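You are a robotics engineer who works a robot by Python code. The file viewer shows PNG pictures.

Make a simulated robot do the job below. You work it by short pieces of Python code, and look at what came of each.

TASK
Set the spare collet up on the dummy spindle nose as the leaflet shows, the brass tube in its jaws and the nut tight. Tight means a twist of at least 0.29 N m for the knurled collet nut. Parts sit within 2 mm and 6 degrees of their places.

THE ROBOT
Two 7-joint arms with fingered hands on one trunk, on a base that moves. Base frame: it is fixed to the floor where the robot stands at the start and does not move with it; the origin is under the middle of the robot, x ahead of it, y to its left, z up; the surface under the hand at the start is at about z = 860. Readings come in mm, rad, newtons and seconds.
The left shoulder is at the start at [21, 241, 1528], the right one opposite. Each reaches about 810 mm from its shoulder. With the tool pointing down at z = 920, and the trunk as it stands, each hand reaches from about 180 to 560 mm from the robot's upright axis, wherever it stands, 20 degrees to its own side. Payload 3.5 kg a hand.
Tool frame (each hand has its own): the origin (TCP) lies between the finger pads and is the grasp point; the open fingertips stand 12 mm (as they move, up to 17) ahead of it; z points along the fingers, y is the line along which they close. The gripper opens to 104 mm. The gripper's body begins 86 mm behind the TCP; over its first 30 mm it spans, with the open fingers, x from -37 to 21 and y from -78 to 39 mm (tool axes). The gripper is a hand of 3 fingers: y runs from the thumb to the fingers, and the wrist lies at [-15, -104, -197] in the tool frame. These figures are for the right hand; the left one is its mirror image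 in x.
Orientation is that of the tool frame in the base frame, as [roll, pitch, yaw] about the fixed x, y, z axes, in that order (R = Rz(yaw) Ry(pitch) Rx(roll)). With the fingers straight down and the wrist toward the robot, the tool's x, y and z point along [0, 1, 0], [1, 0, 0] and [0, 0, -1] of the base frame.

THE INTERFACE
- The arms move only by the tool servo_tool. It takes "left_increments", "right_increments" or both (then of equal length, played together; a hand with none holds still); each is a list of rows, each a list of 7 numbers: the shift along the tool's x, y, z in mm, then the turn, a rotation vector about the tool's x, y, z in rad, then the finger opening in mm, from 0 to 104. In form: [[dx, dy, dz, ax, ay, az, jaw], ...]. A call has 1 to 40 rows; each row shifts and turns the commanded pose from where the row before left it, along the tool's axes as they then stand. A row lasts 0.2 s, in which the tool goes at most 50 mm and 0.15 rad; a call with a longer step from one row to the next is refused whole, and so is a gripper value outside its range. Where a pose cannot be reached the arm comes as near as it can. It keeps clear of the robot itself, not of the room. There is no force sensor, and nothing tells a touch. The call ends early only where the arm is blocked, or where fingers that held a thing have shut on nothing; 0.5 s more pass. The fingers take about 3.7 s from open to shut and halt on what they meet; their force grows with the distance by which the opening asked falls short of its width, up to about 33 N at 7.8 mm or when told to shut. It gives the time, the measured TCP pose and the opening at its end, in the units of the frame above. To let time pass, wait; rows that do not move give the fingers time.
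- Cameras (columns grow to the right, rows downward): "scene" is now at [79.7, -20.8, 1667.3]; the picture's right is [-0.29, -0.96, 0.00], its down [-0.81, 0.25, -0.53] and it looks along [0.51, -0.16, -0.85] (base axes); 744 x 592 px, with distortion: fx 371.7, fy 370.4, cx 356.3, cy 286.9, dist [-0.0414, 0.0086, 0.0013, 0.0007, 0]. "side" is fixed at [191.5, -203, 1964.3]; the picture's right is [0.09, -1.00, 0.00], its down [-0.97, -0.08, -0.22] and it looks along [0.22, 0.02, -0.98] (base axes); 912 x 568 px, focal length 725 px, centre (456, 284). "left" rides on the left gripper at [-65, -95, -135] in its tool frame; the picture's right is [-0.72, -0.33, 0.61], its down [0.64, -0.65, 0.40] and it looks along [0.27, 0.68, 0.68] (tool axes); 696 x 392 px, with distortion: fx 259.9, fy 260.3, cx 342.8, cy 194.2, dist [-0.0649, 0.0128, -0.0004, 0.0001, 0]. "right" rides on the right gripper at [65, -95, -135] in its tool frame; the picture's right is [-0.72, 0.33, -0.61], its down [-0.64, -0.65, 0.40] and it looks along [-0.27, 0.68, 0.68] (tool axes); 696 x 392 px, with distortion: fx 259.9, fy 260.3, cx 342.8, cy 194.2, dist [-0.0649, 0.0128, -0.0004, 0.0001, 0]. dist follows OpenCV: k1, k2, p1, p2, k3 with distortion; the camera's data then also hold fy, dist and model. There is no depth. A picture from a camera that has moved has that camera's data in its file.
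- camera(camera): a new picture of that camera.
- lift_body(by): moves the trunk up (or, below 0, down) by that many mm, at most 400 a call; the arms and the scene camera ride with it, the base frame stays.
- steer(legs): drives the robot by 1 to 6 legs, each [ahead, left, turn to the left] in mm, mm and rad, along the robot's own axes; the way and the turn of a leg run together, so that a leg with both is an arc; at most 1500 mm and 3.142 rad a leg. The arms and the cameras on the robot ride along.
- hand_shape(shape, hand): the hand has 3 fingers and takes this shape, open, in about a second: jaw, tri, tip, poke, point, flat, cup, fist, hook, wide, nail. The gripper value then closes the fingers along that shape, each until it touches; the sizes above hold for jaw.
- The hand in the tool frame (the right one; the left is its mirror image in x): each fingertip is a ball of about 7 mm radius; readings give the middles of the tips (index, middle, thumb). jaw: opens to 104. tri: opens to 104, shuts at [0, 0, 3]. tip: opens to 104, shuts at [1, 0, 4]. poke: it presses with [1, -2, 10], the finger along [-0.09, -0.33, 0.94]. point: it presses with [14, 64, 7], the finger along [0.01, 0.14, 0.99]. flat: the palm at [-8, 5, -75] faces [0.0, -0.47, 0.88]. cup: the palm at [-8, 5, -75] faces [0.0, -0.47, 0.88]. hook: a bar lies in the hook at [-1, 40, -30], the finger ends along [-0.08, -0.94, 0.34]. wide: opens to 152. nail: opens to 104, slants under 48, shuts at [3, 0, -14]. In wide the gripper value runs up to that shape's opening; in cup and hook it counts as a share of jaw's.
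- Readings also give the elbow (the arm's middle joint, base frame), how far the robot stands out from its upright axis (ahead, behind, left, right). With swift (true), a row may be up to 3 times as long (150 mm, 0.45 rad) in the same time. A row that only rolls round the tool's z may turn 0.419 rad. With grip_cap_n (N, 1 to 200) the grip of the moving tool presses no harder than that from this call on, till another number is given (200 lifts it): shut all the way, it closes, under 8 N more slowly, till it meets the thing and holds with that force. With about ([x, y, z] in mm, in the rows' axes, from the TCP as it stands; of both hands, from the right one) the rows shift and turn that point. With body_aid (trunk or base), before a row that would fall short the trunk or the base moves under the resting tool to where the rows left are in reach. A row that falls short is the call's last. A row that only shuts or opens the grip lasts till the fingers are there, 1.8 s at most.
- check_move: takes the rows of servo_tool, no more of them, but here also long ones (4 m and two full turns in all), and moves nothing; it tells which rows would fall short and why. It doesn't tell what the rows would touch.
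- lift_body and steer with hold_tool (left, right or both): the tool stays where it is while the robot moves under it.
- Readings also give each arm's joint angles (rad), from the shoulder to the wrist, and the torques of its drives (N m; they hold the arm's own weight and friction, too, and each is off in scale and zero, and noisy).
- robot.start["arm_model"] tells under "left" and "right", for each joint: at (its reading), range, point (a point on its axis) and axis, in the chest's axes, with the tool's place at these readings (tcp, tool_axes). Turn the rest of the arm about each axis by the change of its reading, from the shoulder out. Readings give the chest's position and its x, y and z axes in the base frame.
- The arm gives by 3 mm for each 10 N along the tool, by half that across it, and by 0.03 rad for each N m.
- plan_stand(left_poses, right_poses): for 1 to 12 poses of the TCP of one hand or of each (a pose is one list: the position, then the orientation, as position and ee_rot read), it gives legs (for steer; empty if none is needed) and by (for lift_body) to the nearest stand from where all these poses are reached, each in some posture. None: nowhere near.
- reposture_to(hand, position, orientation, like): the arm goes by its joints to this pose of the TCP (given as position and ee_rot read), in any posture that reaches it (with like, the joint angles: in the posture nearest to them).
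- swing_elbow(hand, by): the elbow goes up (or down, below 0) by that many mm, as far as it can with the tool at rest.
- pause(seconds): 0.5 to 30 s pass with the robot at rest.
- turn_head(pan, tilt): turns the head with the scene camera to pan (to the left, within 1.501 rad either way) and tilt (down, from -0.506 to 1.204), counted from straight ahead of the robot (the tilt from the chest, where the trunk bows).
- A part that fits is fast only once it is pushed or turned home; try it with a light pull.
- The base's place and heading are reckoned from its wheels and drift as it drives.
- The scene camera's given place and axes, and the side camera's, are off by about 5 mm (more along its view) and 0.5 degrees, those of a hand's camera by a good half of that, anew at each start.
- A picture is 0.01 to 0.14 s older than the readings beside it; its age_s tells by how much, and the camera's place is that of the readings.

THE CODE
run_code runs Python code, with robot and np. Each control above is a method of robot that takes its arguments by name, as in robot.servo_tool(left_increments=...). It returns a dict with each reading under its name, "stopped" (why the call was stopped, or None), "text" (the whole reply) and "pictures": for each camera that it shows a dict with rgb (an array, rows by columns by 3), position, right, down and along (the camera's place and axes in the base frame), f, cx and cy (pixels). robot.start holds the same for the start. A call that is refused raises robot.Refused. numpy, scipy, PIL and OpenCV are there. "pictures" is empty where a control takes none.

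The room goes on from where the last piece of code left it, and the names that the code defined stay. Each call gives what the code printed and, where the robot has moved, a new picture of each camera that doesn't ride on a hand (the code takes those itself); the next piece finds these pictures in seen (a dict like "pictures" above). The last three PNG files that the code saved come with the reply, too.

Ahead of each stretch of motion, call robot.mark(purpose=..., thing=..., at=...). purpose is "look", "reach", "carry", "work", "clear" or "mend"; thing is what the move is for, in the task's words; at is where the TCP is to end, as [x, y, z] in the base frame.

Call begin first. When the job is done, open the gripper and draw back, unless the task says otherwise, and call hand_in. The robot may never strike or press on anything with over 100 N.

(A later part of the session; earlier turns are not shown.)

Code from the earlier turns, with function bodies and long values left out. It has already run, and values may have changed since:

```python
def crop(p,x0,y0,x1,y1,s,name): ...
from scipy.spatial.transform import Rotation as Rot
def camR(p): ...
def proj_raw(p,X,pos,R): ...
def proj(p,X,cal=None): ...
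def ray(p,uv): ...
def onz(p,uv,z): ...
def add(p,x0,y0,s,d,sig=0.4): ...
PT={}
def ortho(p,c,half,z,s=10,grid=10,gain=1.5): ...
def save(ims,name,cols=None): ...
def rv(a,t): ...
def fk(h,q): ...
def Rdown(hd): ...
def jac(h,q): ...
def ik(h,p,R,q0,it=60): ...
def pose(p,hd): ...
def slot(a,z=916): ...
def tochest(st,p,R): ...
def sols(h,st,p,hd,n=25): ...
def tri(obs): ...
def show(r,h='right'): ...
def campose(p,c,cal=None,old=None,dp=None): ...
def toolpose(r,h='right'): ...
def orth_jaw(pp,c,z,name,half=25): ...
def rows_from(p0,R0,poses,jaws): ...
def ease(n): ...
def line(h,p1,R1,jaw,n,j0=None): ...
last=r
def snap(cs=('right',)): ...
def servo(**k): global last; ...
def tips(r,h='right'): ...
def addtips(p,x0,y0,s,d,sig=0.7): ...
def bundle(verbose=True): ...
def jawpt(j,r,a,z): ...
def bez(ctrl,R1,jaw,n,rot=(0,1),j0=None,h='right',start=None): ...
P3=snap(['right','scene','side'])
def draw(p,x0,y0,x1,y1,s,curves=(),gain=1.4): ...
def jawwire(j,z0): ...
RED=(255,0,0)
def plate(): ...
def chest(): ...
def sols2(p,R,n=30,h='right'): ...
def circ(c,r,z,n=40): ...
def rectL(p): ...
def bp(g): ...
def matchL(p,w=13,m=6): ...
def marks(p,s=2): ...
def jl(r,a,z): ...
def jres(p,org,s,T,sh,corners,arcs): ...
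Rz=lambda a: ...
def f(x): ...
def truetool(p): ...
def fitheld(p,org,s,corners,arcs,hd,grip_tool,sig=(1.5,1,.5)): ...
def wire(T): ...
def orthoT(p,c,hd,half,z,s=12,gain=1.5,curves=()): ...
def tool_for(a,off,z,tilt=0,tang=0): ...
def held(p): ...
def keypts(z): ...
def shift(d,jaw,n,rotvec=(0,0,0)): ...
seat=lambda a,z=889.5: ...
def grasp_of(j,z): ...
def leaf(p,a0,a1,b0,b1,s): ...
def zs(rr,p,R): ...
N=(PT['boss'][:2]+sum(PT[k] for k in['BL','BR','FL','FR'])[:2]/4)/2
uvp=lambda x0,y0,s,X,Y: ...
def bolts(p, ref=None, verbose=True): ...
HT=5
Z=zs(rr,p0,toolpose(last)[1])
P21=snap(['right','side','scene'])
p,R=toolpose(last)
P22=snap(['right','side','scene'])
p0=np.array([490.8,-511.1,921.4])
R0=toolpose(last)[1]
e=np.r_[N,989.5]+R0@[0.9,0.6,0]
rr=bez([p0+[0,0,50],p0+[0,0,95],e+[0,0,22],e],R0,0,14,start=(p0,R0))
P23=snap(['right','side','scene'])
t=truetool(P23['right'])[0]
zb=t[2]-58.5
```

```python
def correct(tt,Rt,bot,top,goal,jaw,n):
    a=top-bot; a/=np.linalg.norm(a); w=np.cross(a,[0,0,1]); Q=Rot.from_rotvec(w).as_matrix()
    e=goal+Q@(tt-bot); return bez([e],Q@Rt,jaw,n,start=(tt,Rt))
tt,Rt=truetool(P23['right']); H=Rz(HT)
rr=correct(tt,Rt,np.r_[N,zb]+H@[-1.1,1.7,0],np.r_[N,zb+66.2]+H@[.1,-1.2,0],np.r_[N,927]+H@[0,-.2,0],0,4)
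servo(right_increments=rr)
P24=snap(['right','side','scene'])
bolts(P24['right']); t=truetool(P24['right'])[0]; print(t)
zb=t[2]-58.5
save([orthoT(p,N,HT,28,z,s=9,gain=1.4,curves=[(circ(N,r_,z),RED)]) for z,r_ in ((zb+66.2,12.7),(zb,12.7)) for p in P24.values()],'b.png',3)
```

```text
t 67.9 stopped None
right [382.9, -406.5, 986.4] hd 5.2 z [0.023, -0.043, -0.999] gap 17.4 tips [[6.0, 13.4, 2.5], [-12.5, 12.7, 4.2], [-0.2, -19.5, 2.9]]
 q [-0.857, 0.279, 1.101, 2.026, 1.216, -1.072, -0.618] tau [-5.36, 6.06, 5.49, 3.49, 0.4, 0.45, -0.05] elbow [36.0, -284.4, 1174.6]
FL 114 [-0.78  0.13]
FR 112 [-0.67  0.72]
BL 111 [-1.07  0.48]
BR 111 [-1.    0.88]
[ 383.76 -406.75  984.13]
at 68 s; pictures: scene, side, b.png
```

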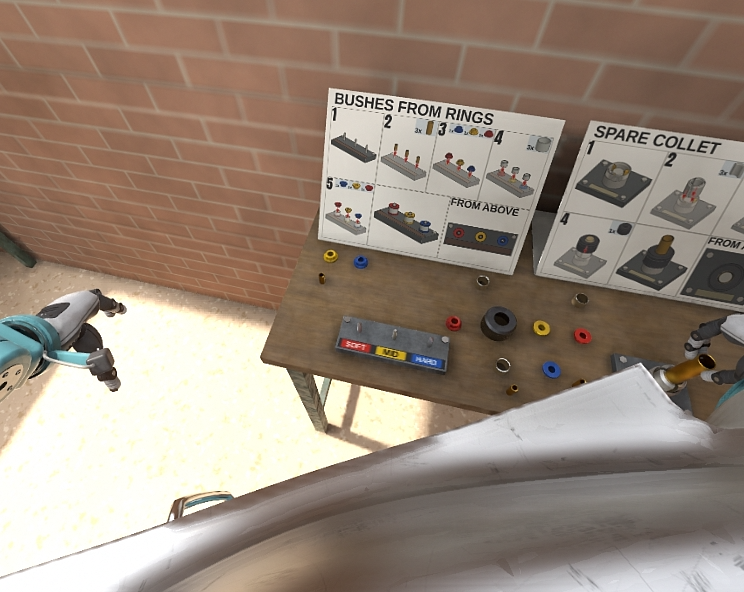

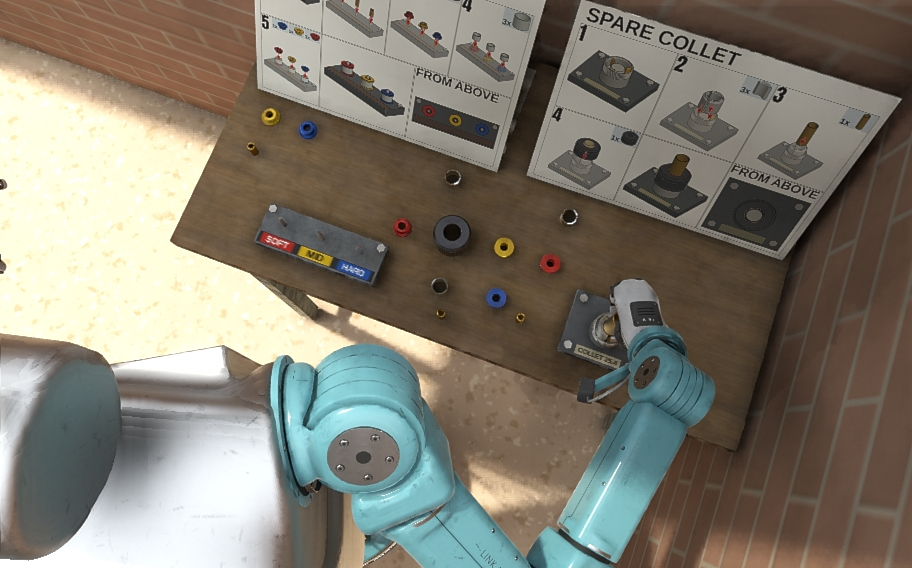

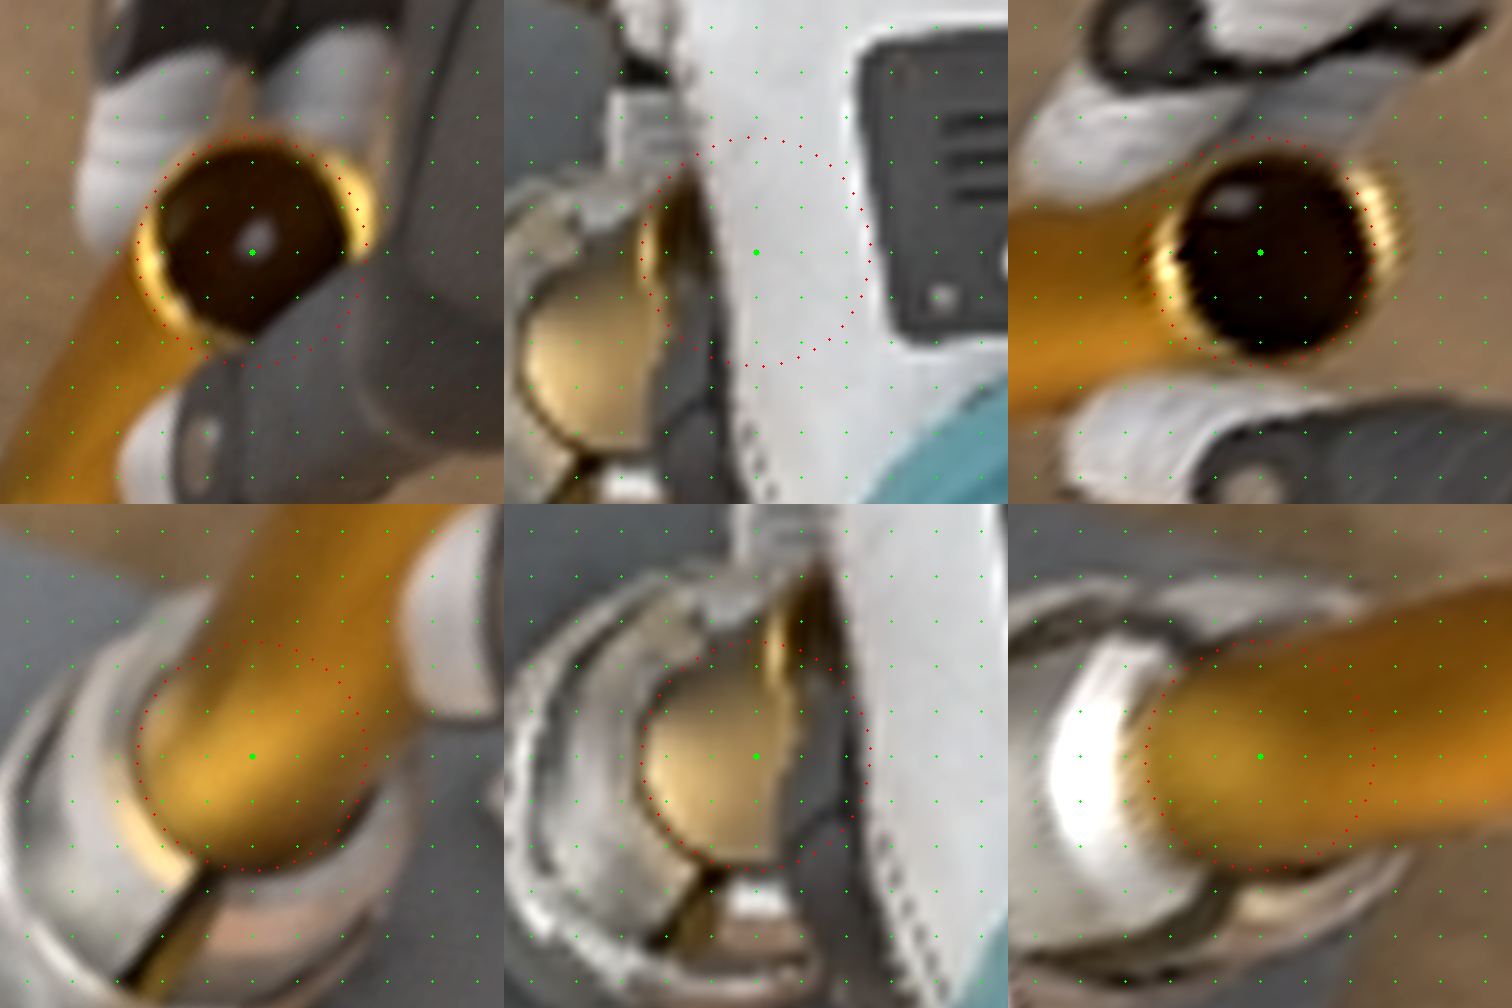

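```python
servo(right_increments=shift([-0.2,0,-24],0,9))
P25=snap(['right','side','scene'])
bolts(P25['right']); t=truetool(P25['right'])[0]; print(t)
zb=t[2]-58.5
save([orthoT(p,N,HT,28,z,s=9,gain=1.4,curves=[(circ(N,r_,z),RED)]) for z,r_ in ((969.4,12.7),(925,12.7)) for p in P25.values()],'b.png',3)
save([draw(p['right'],255,195,375,315,7) for p in (P24,P25)],'a.png')
```

```text
t 69.9 stopped None
right [384.8, -407.5, 963.0] hd 5.2 z [0.025, -0.043, -0.999] gap 17.9 tips [[6.0, 13.4, 2.5], [-10.7, 13.1, 4.9], [1.1, -18.4, 3.0]]
 q [-0.831, 0.269, 1.058, 1.972, 1.199, -1.031, -0.667] tau [-5.47, 5.22, 3.9, 2.95, 0.06, 0.13, -0.04] elbow [37.2, -277.7, 1165.6]
FL 111 [-0.4  -0.53]
FR 116 [-0.2  -0.44]
BL 107 [-0.38 -0.32]
BR 109 [-2.7  -2.31]
[ 384.4  -407.02  962.7 ]
at 70 s; pictures: scene, side, b.png, a.png
```

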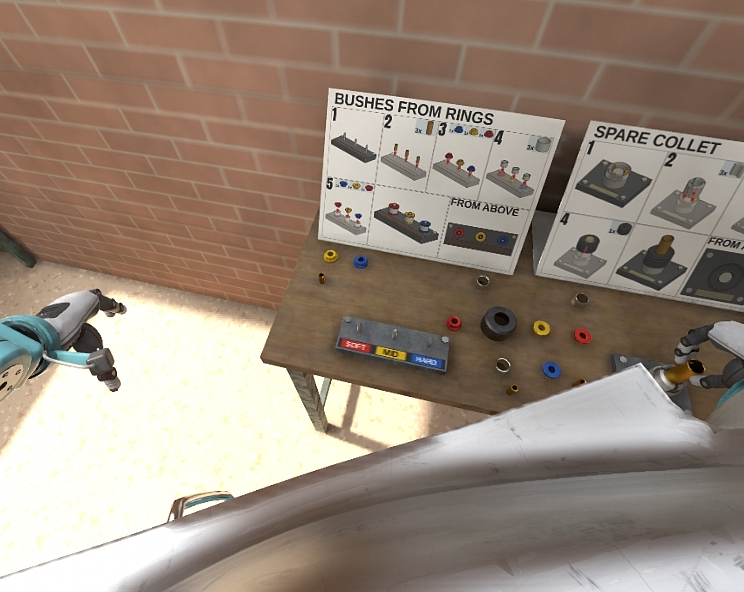

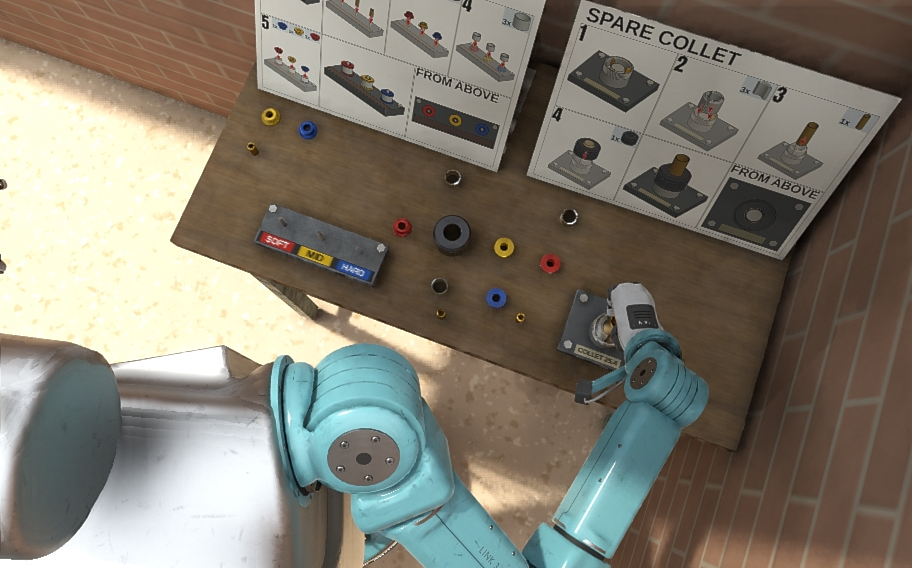

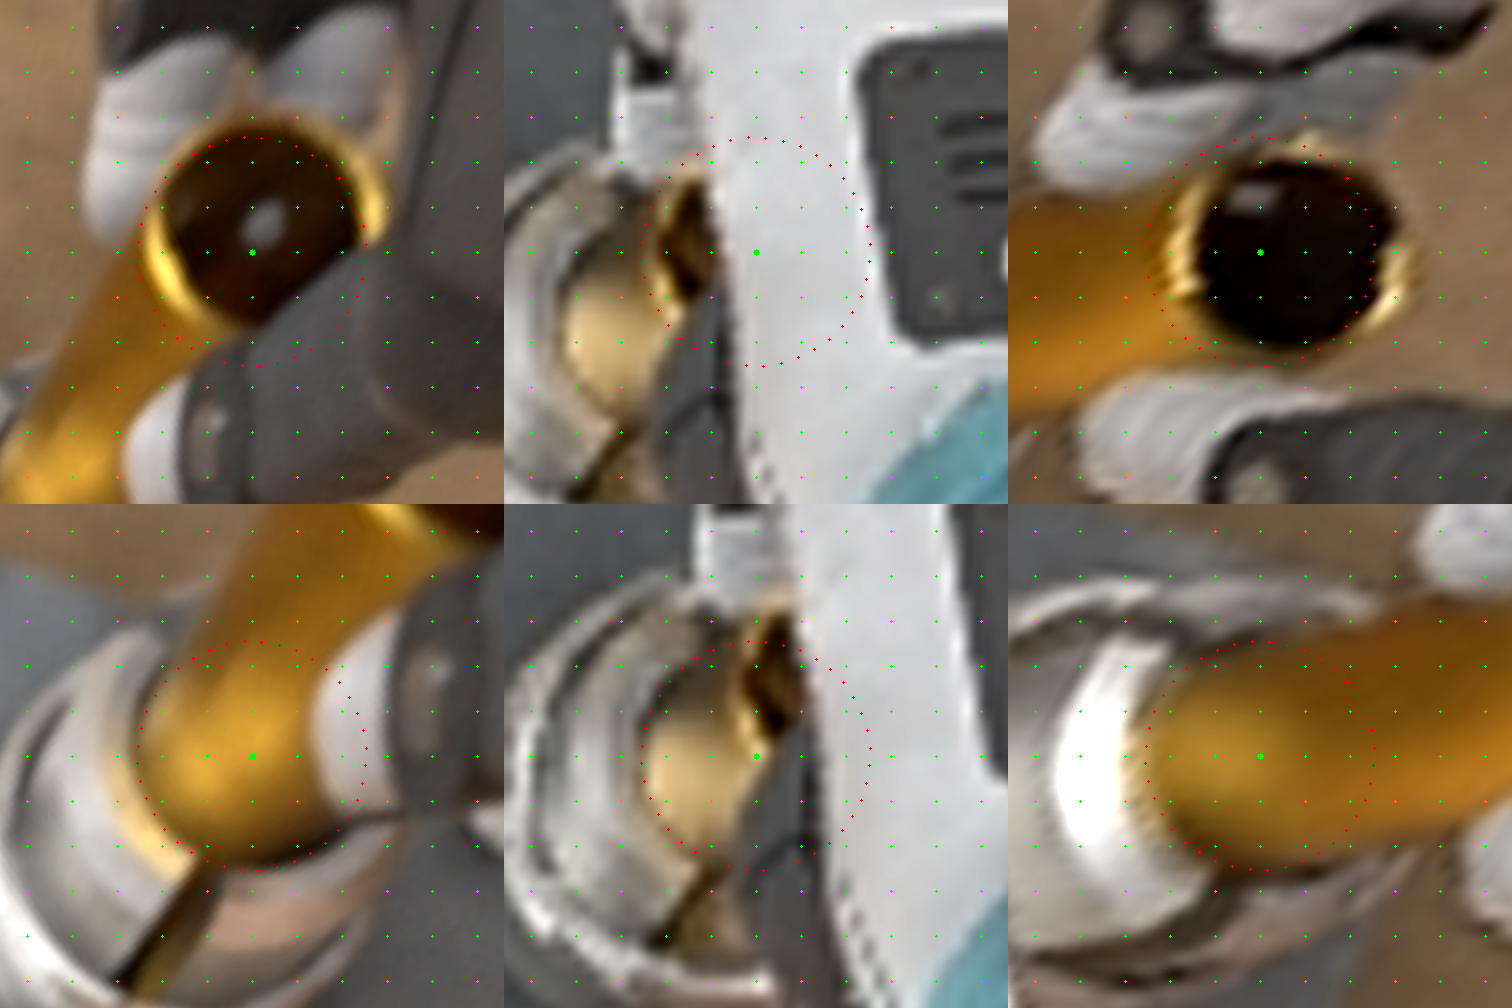

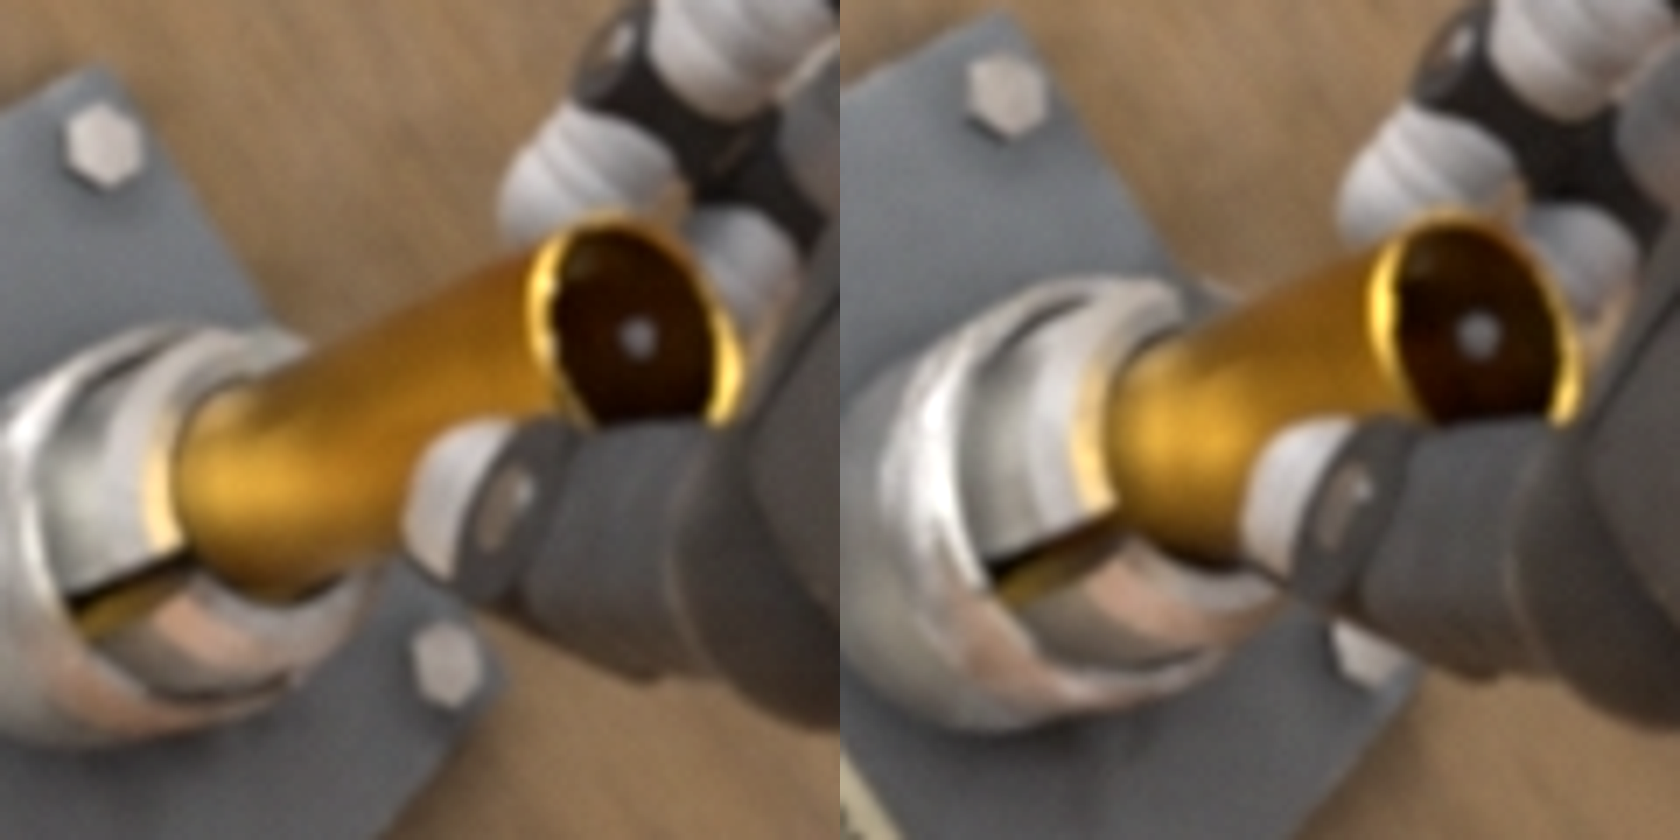

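```python
save([orthoT(p,PT['nut'],0,36,z,s=8,gain=1.8,curves=[(circ(PT['nut'],29,z,60),RED),(circ(PT['nut'],13.7,z),RED)]) for z in (896.2,863.3) for p in (P3['right'],P25['side'],P25['scene'])],'c.png',3)
robot.mark(purpose='clear',thing='brass tube',at=[384,-407,995])
servo(right_increments=[[0,0,0,0,0,0,40]])
HN=50
p0=np.array([383.8,-407,961.3]); e=np.r_[PT['nut'][:2],915]+Rdown(HN)@[1.2,0.8,0]; R0=toolpose(last)[1]
rr=bez([p0+[0,0,40],p0+[0,0,55],p0+[0,0,55],e+[0,0,75],e+[0,0,30],e],Rdown(HN),76,18,rot=(.1,.95),start=(p0,R0))
for r_ in rr[:2]: r_[6]=45
Z=zs(rr,p0,R0); print(Z.round().T)
c=robot.check_move(right_increments=rr); print(c['text'])
if 'short' not in c['text']:
    robot.mark(purpose='reach',thing='knurled collet nut',at=(e-[0,0,30]).tolist())
    servo(right_increments=rr); print(e)
    P26=snap(['right','side','scene']); print(truetool(P26['right'])[0])
    save(marks(P26['right']),'a.png')
    save([orthoT(P26['right'],PT['nut'],HN,36,z,s=8,gain=1.8,curves=[(circ(PT['nut'],29,z,60),RED),(circ(PT['nut'],13.7,z),RED)]) for z in (896.2,863.3)]+[orthoT(p,N,0,36,970,s=8,gain=1.4,curves=[(circ(N,12.7,970),RED)]) for p in (P26['side'],P26['scene'])],'b.png',2)
```

```text
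t 71.2 stopped None
right [383.2, -407.2, 963.6] hd 5.2 z [0.023, -0.043, -0.999] gap 39.6 tips [[6.4, 26.9, 4.4], [-11.1, 27.5, 4.9], [-0.3, -27.9, 2.7]]
 q [-0.831, 0.269, 1.054, 1.97, 1.199, -1.03, -0.668] tau [-5.53, 5.31, 5.04, 3.82, 0.27, 0.42, -0.03] elbow [37.2, -277.7, 1165.6]
[[ 384.  384.  385.  392.  402.  412.  423.  435.  447.  459.  470.  481.  491.  499.  505.  510.  511.  511.]
 [-407. -407. -404. -391. -373. -353. -331. -308. -285. -262. -240. -219. -200. -184. -172. -164. -161. -161.]
 [ 969.  980.  994. 1003. 1004. 1004. 1001.  997.  992.  986.  980.  972.  964.  955.  944.  933.  922.  915.]]
every row is in reach
right fingertips at the last pose, as now bent (base frame): [[522.0, -136.0, 912.0], [535.0, -147.0, 912.0], [492.0, -182.0, 913.0]]
t 75.2 stopped None
right [508.9, -160.0, 915.0] hd 49.8 z [0.004, -0.004, -1.0] gap 75.0 tips [[6.0, 44.4, 3.4], [-11.3, 45.0, 4.6], [0.1, -45.9, 2.6]]
 q [-0.389, 0.578, 0.262, 1.963, 1.016, -1.084, -0.686] tau [1.83, 6.26, 3.93, 4.53, 0.36, 0.42, -0.08] elbow [179.7, -307.2, 1124.8]
[ 511.16 -160.67  915.  ]
[ 509.12 -159.97  915.51]
at 75 s; pictures: scene, side, c.png, a.png, b.png
```

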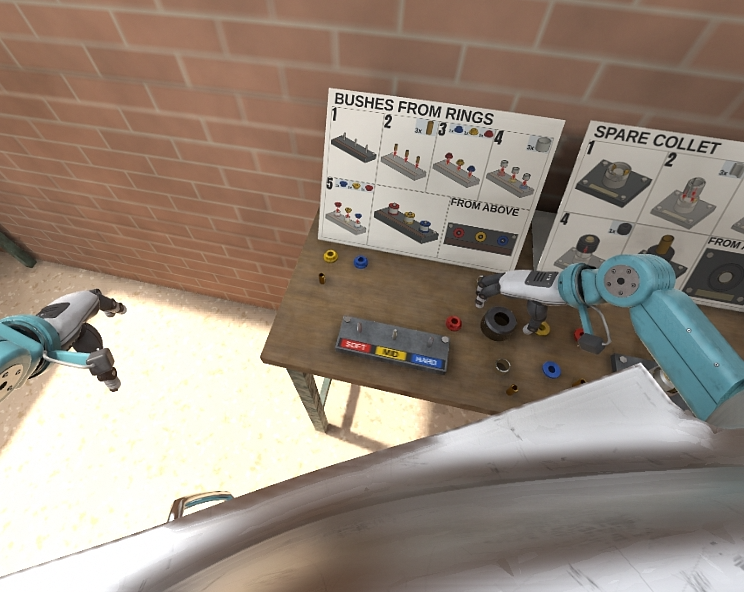

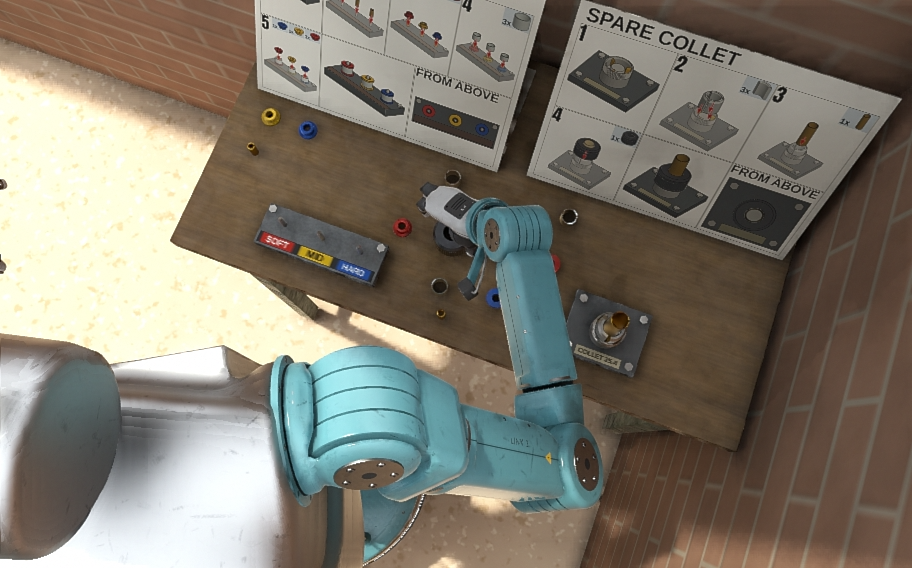

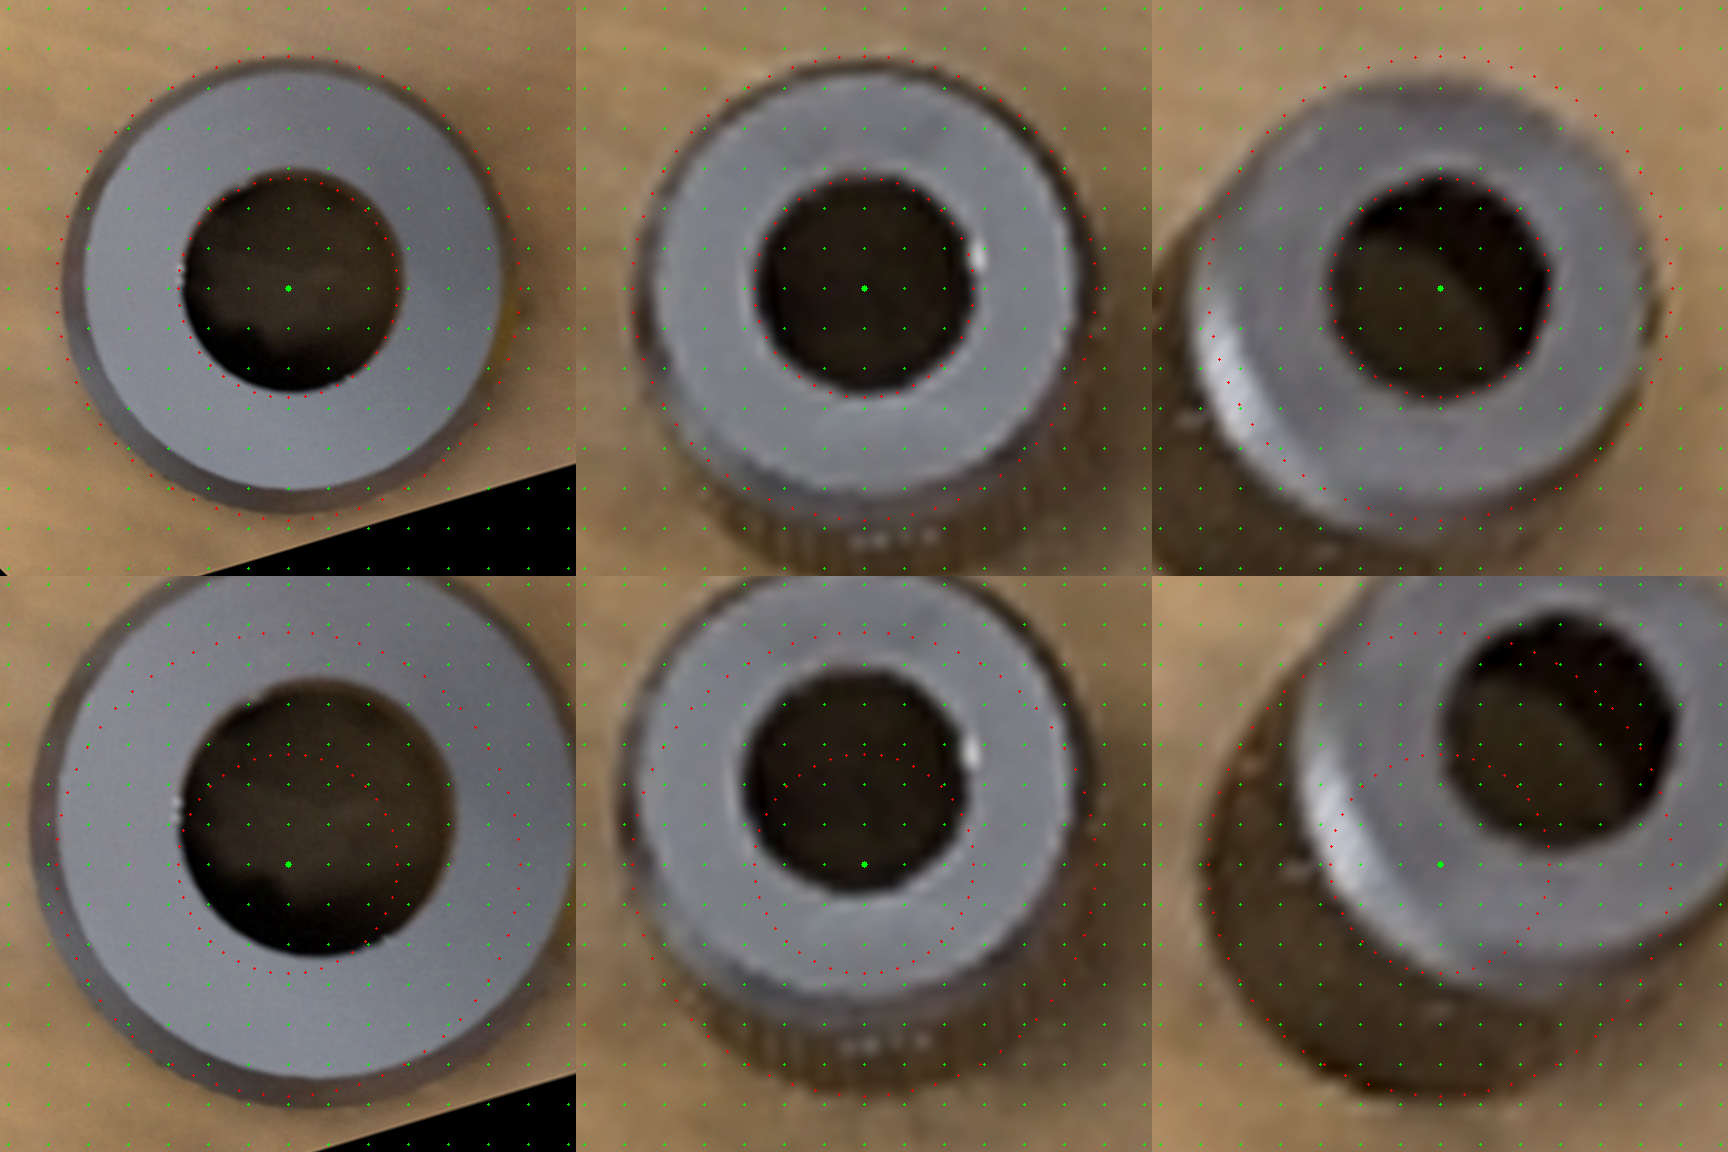

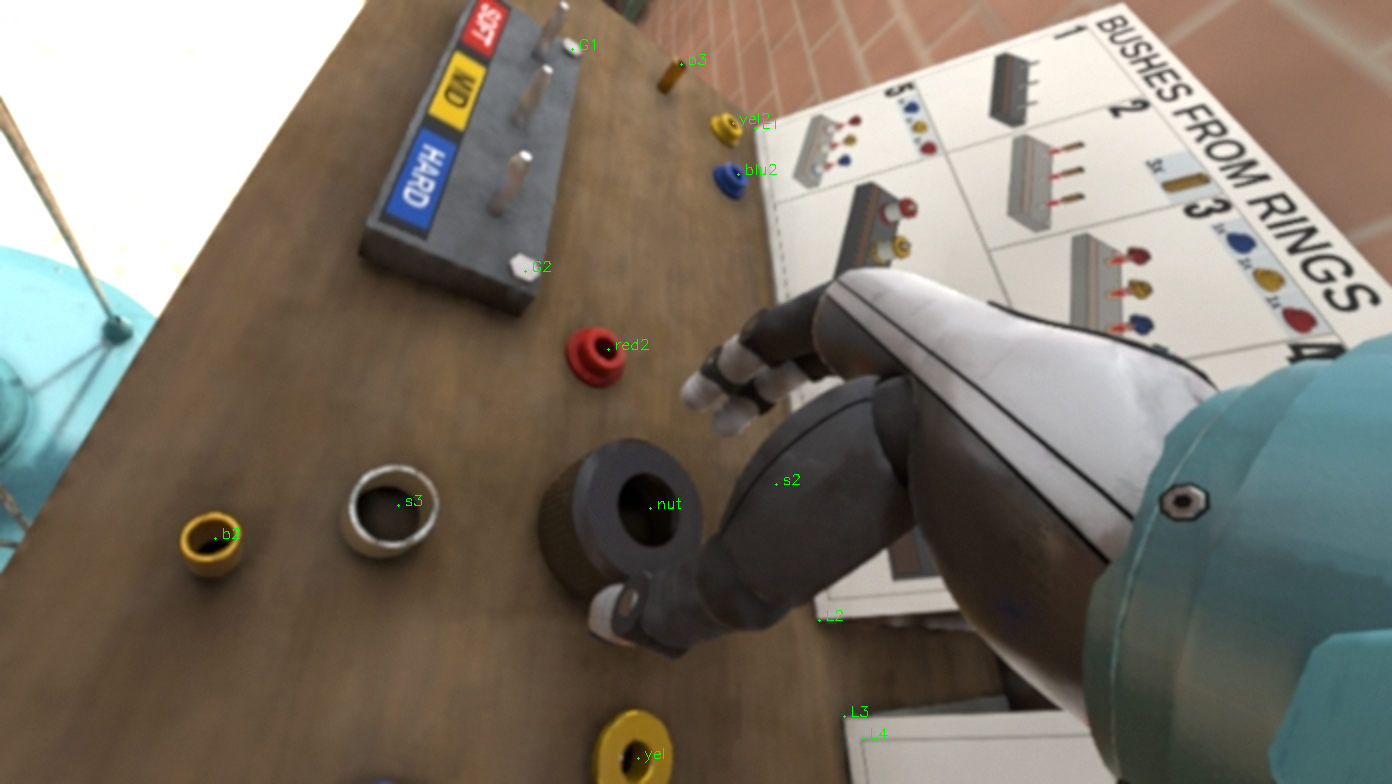

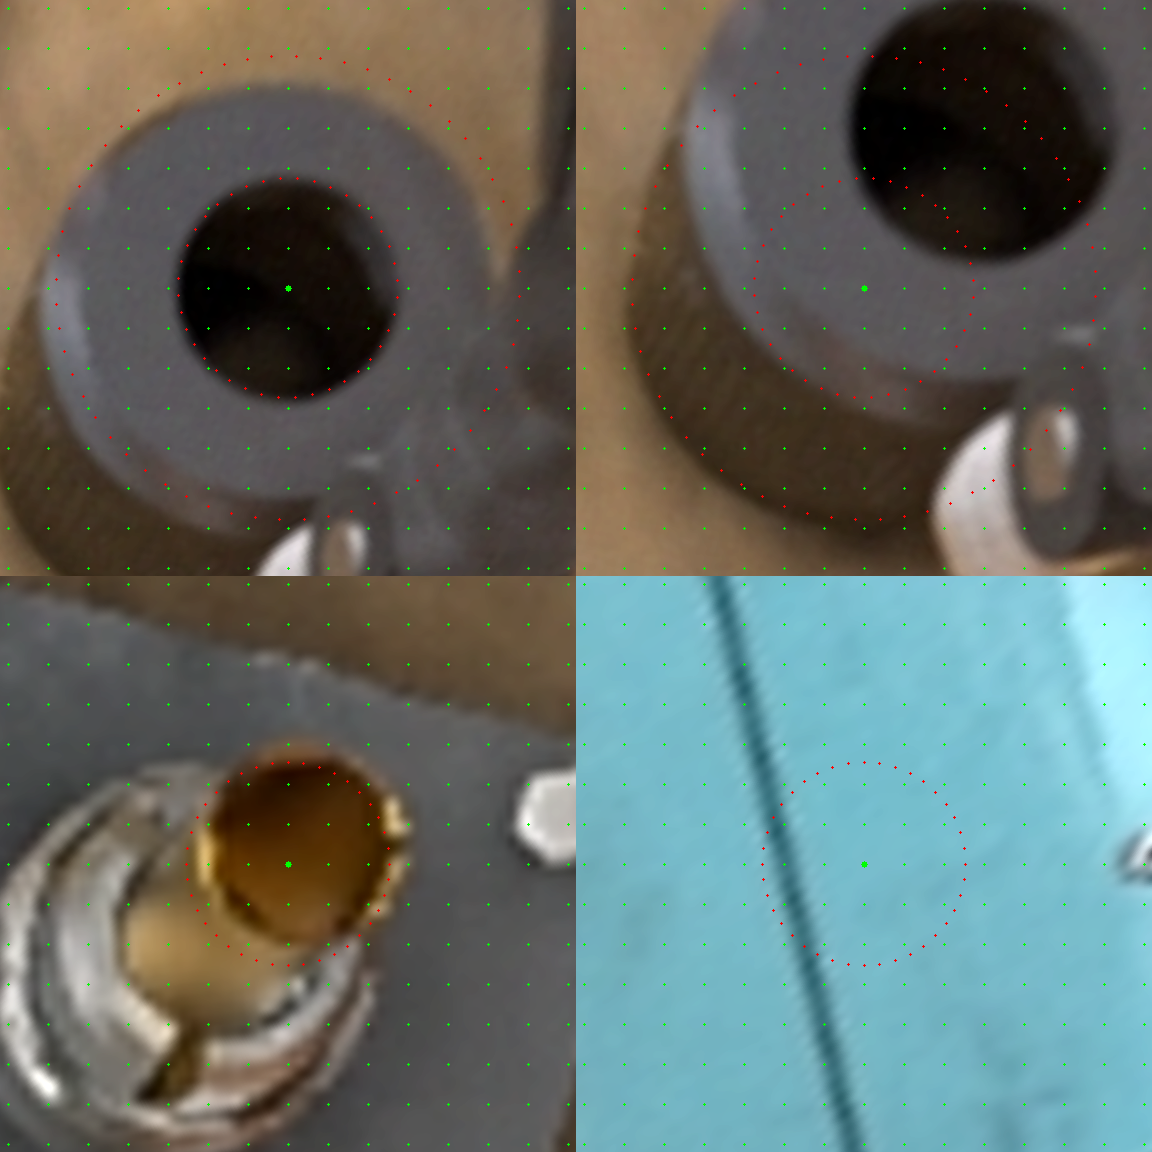

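```python
tt,Rt=truetool(P26['right']); e=np.array([511.0,-160.9,885.5])
rr=bez([e+[0,0,18],e],Rdown(HN),76,6,start=(tt,Rt))+[[0,0,0,0,0,0,0],[0,0,0,0,0,0,0]]
servo(right_increments=rr,grip_cap_n=18)
P27=snap(['right','side','scene']); t=truetool(P27['right'])[0]; print(t)
save([orthoT(p,PT['nut'],HN,36,z,s=8,gain=1.8,curves=[(circ(PT['nut'],29,z,60),RED),(circ(PT['nut'],13.7,z),RED)]) for z in (896.2,862.2) for p in P27.values()],'b.png',3)
crop(P27['right'],230,110,520,360,4,'a.png')
```

```text
t 78.3 stopped None
right [511.9, -162.8, 885.9] hd 50.0 z [0.0, -0.001, -1.0] gap 50.7 tips [[6.3, 32.1, 4.2], [-11.2, 32.4, 4.7], [0.0, -35.0, 3.5]]
 q [-0.365, 0.559, 0.216, 1.859, 1.023, -1.026, -0.763] tau [1.85, 6.72, 3.54, 4.91, 0.53, 0.52, -0.08] elbow [184.7, -304.5, 1120.5]
[ 512.43 -161.69  885.3 ]
at 78 s; pictures: scene, side, b.png, a.png
```

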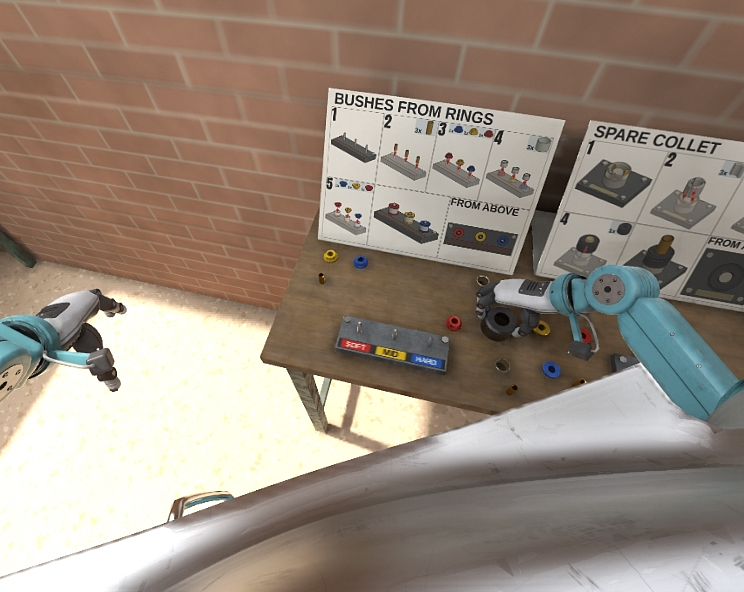

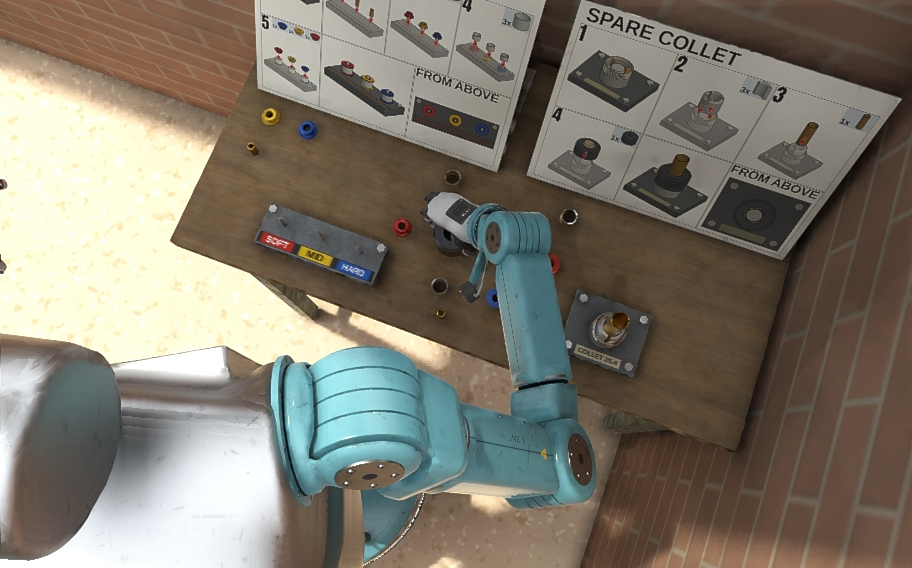

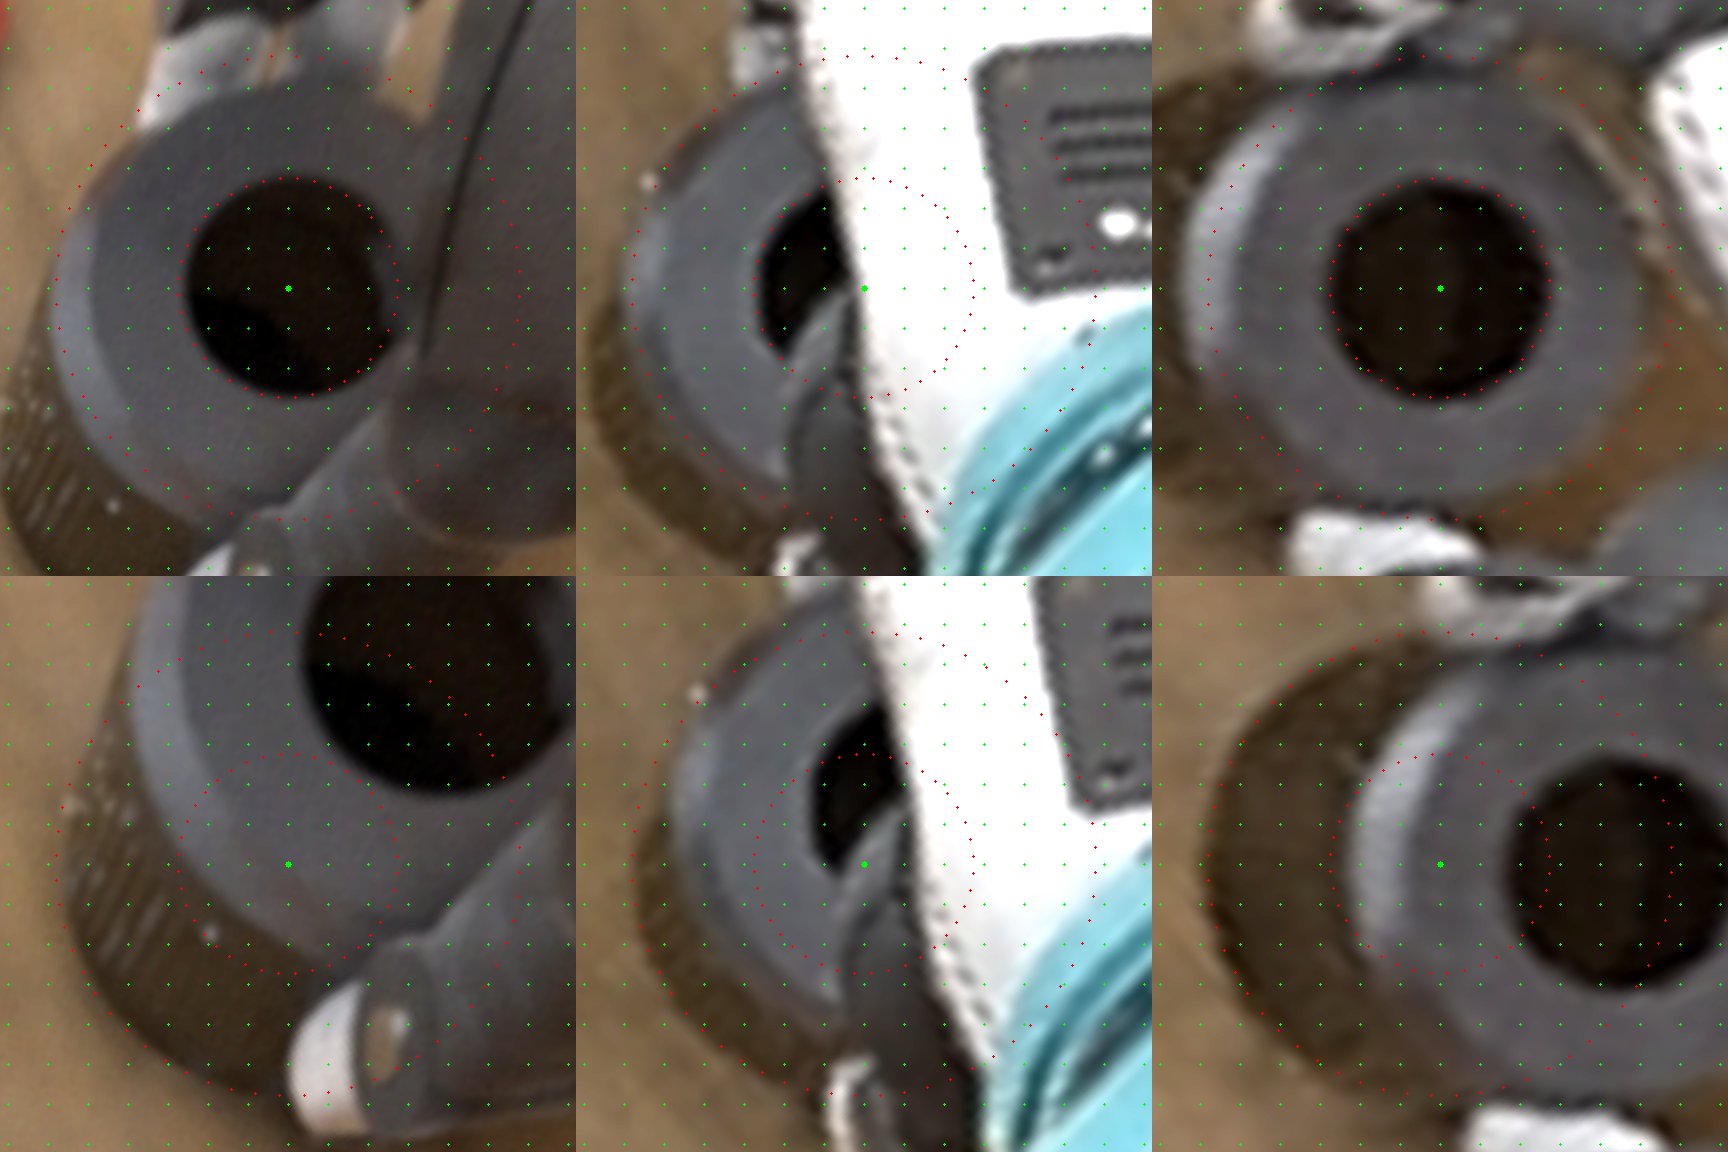

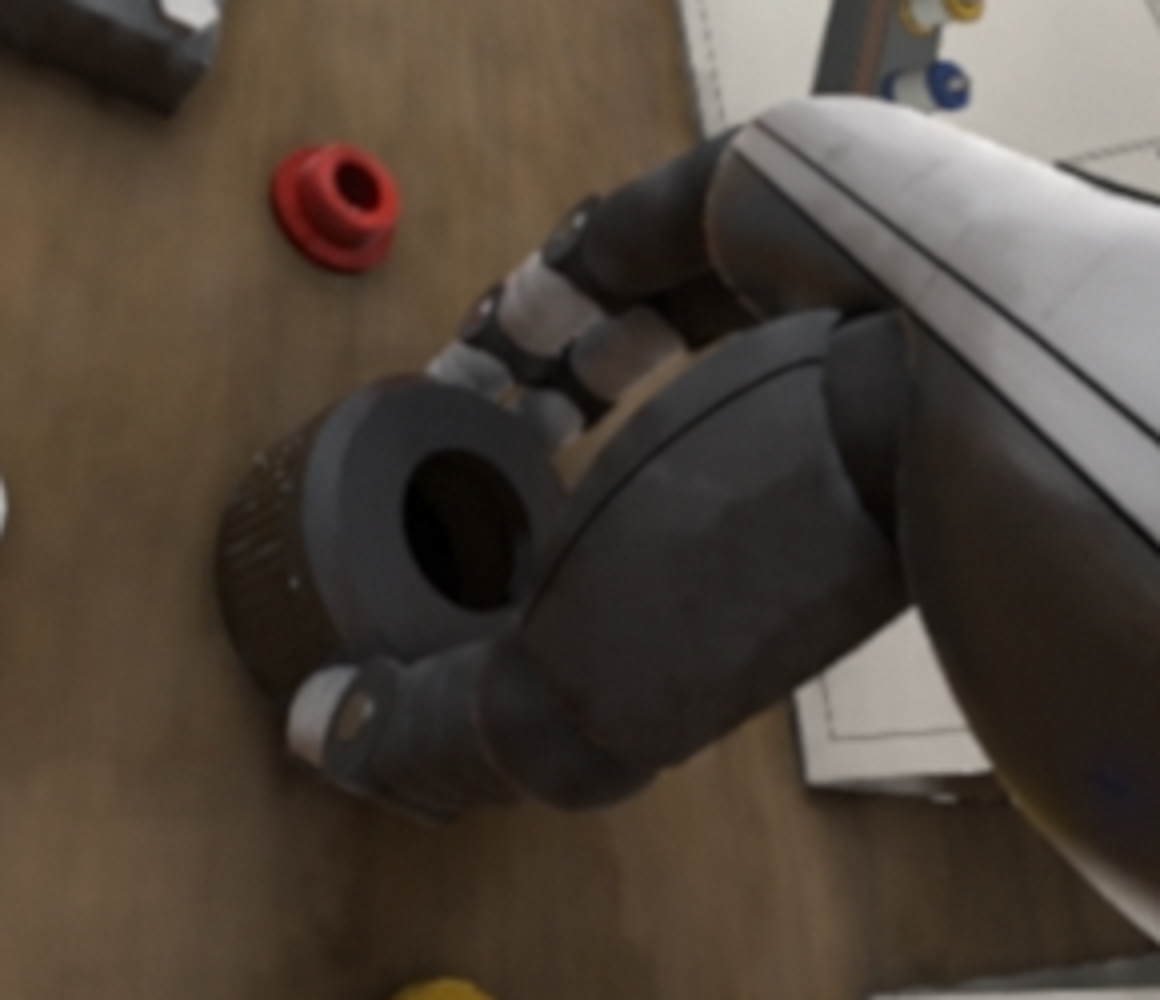

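```python
NUT=np.array([-0.6,-0.8,0])
p0=np.array([512,-161.9,885.5]); R0=toolpose(last)[1]
for hd in (135,120,105):
    e=np.r_[N+[1.2,-1.2],1001]-Rdown(hd)@NUT
    rr=bez([p0+[0,0,60],p0+[0,0,130],e+[0,0,30],e],Rdown(hd),0,19,rot=(.06,.97),start=(p0,R0))
    c=robot.check_move(right_increments=rr+[[0,0,78,0,0,0,0]]+[[0,0,0,0,0,np.radians(15),0]]*int((hd+150)/15)); print(hd,c['text'])
print(zs(rr,p0,R0).round().T,np.linalg.norm(np.array(rr)[:,3:6],axis=1).max())
```

```text
135 every row is in reach
right fingertips at the last pose, as now bent (base frame): [[359.0, -430.0, 919.0], [350.0, -415.0, 919.0], [414.0, -391.0, 920.0]]
120 every row is in reach
right fingertips at the last pose, as now bent (base frame): [[359.0, -430.0, 919.0], [351.0, -416.0, 919.0], [414.0, -391.0, 920.0]]
105 every row is in reach
right fingertips at the last pose, as now bent (base frame): [[359.0, -430.0, 919.0], [351.0, -415.0, 919.0], [414.0, -391.0, 920.0]]
[[ 512.  512.  511.  509.  504.  497.  488.  478.  467.  456.  444.  433.  422.  412.  403.  396.  389.  385.  383.]
 [-162. -162. -164. -168. -177. -190. -207. -226. -248. -270. -292. -313. -334. -353. -370. -384. -396. -405. -408.]
 [ 893.  903.  917.  932.  949.  964.  977.  988.  996. 1003. 1008. 1011. 1013. 1014. 1014. 1012. 1010. 1006. 1001.]] 0.07758960633862569
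at 78 s; pictures: scene, side
```

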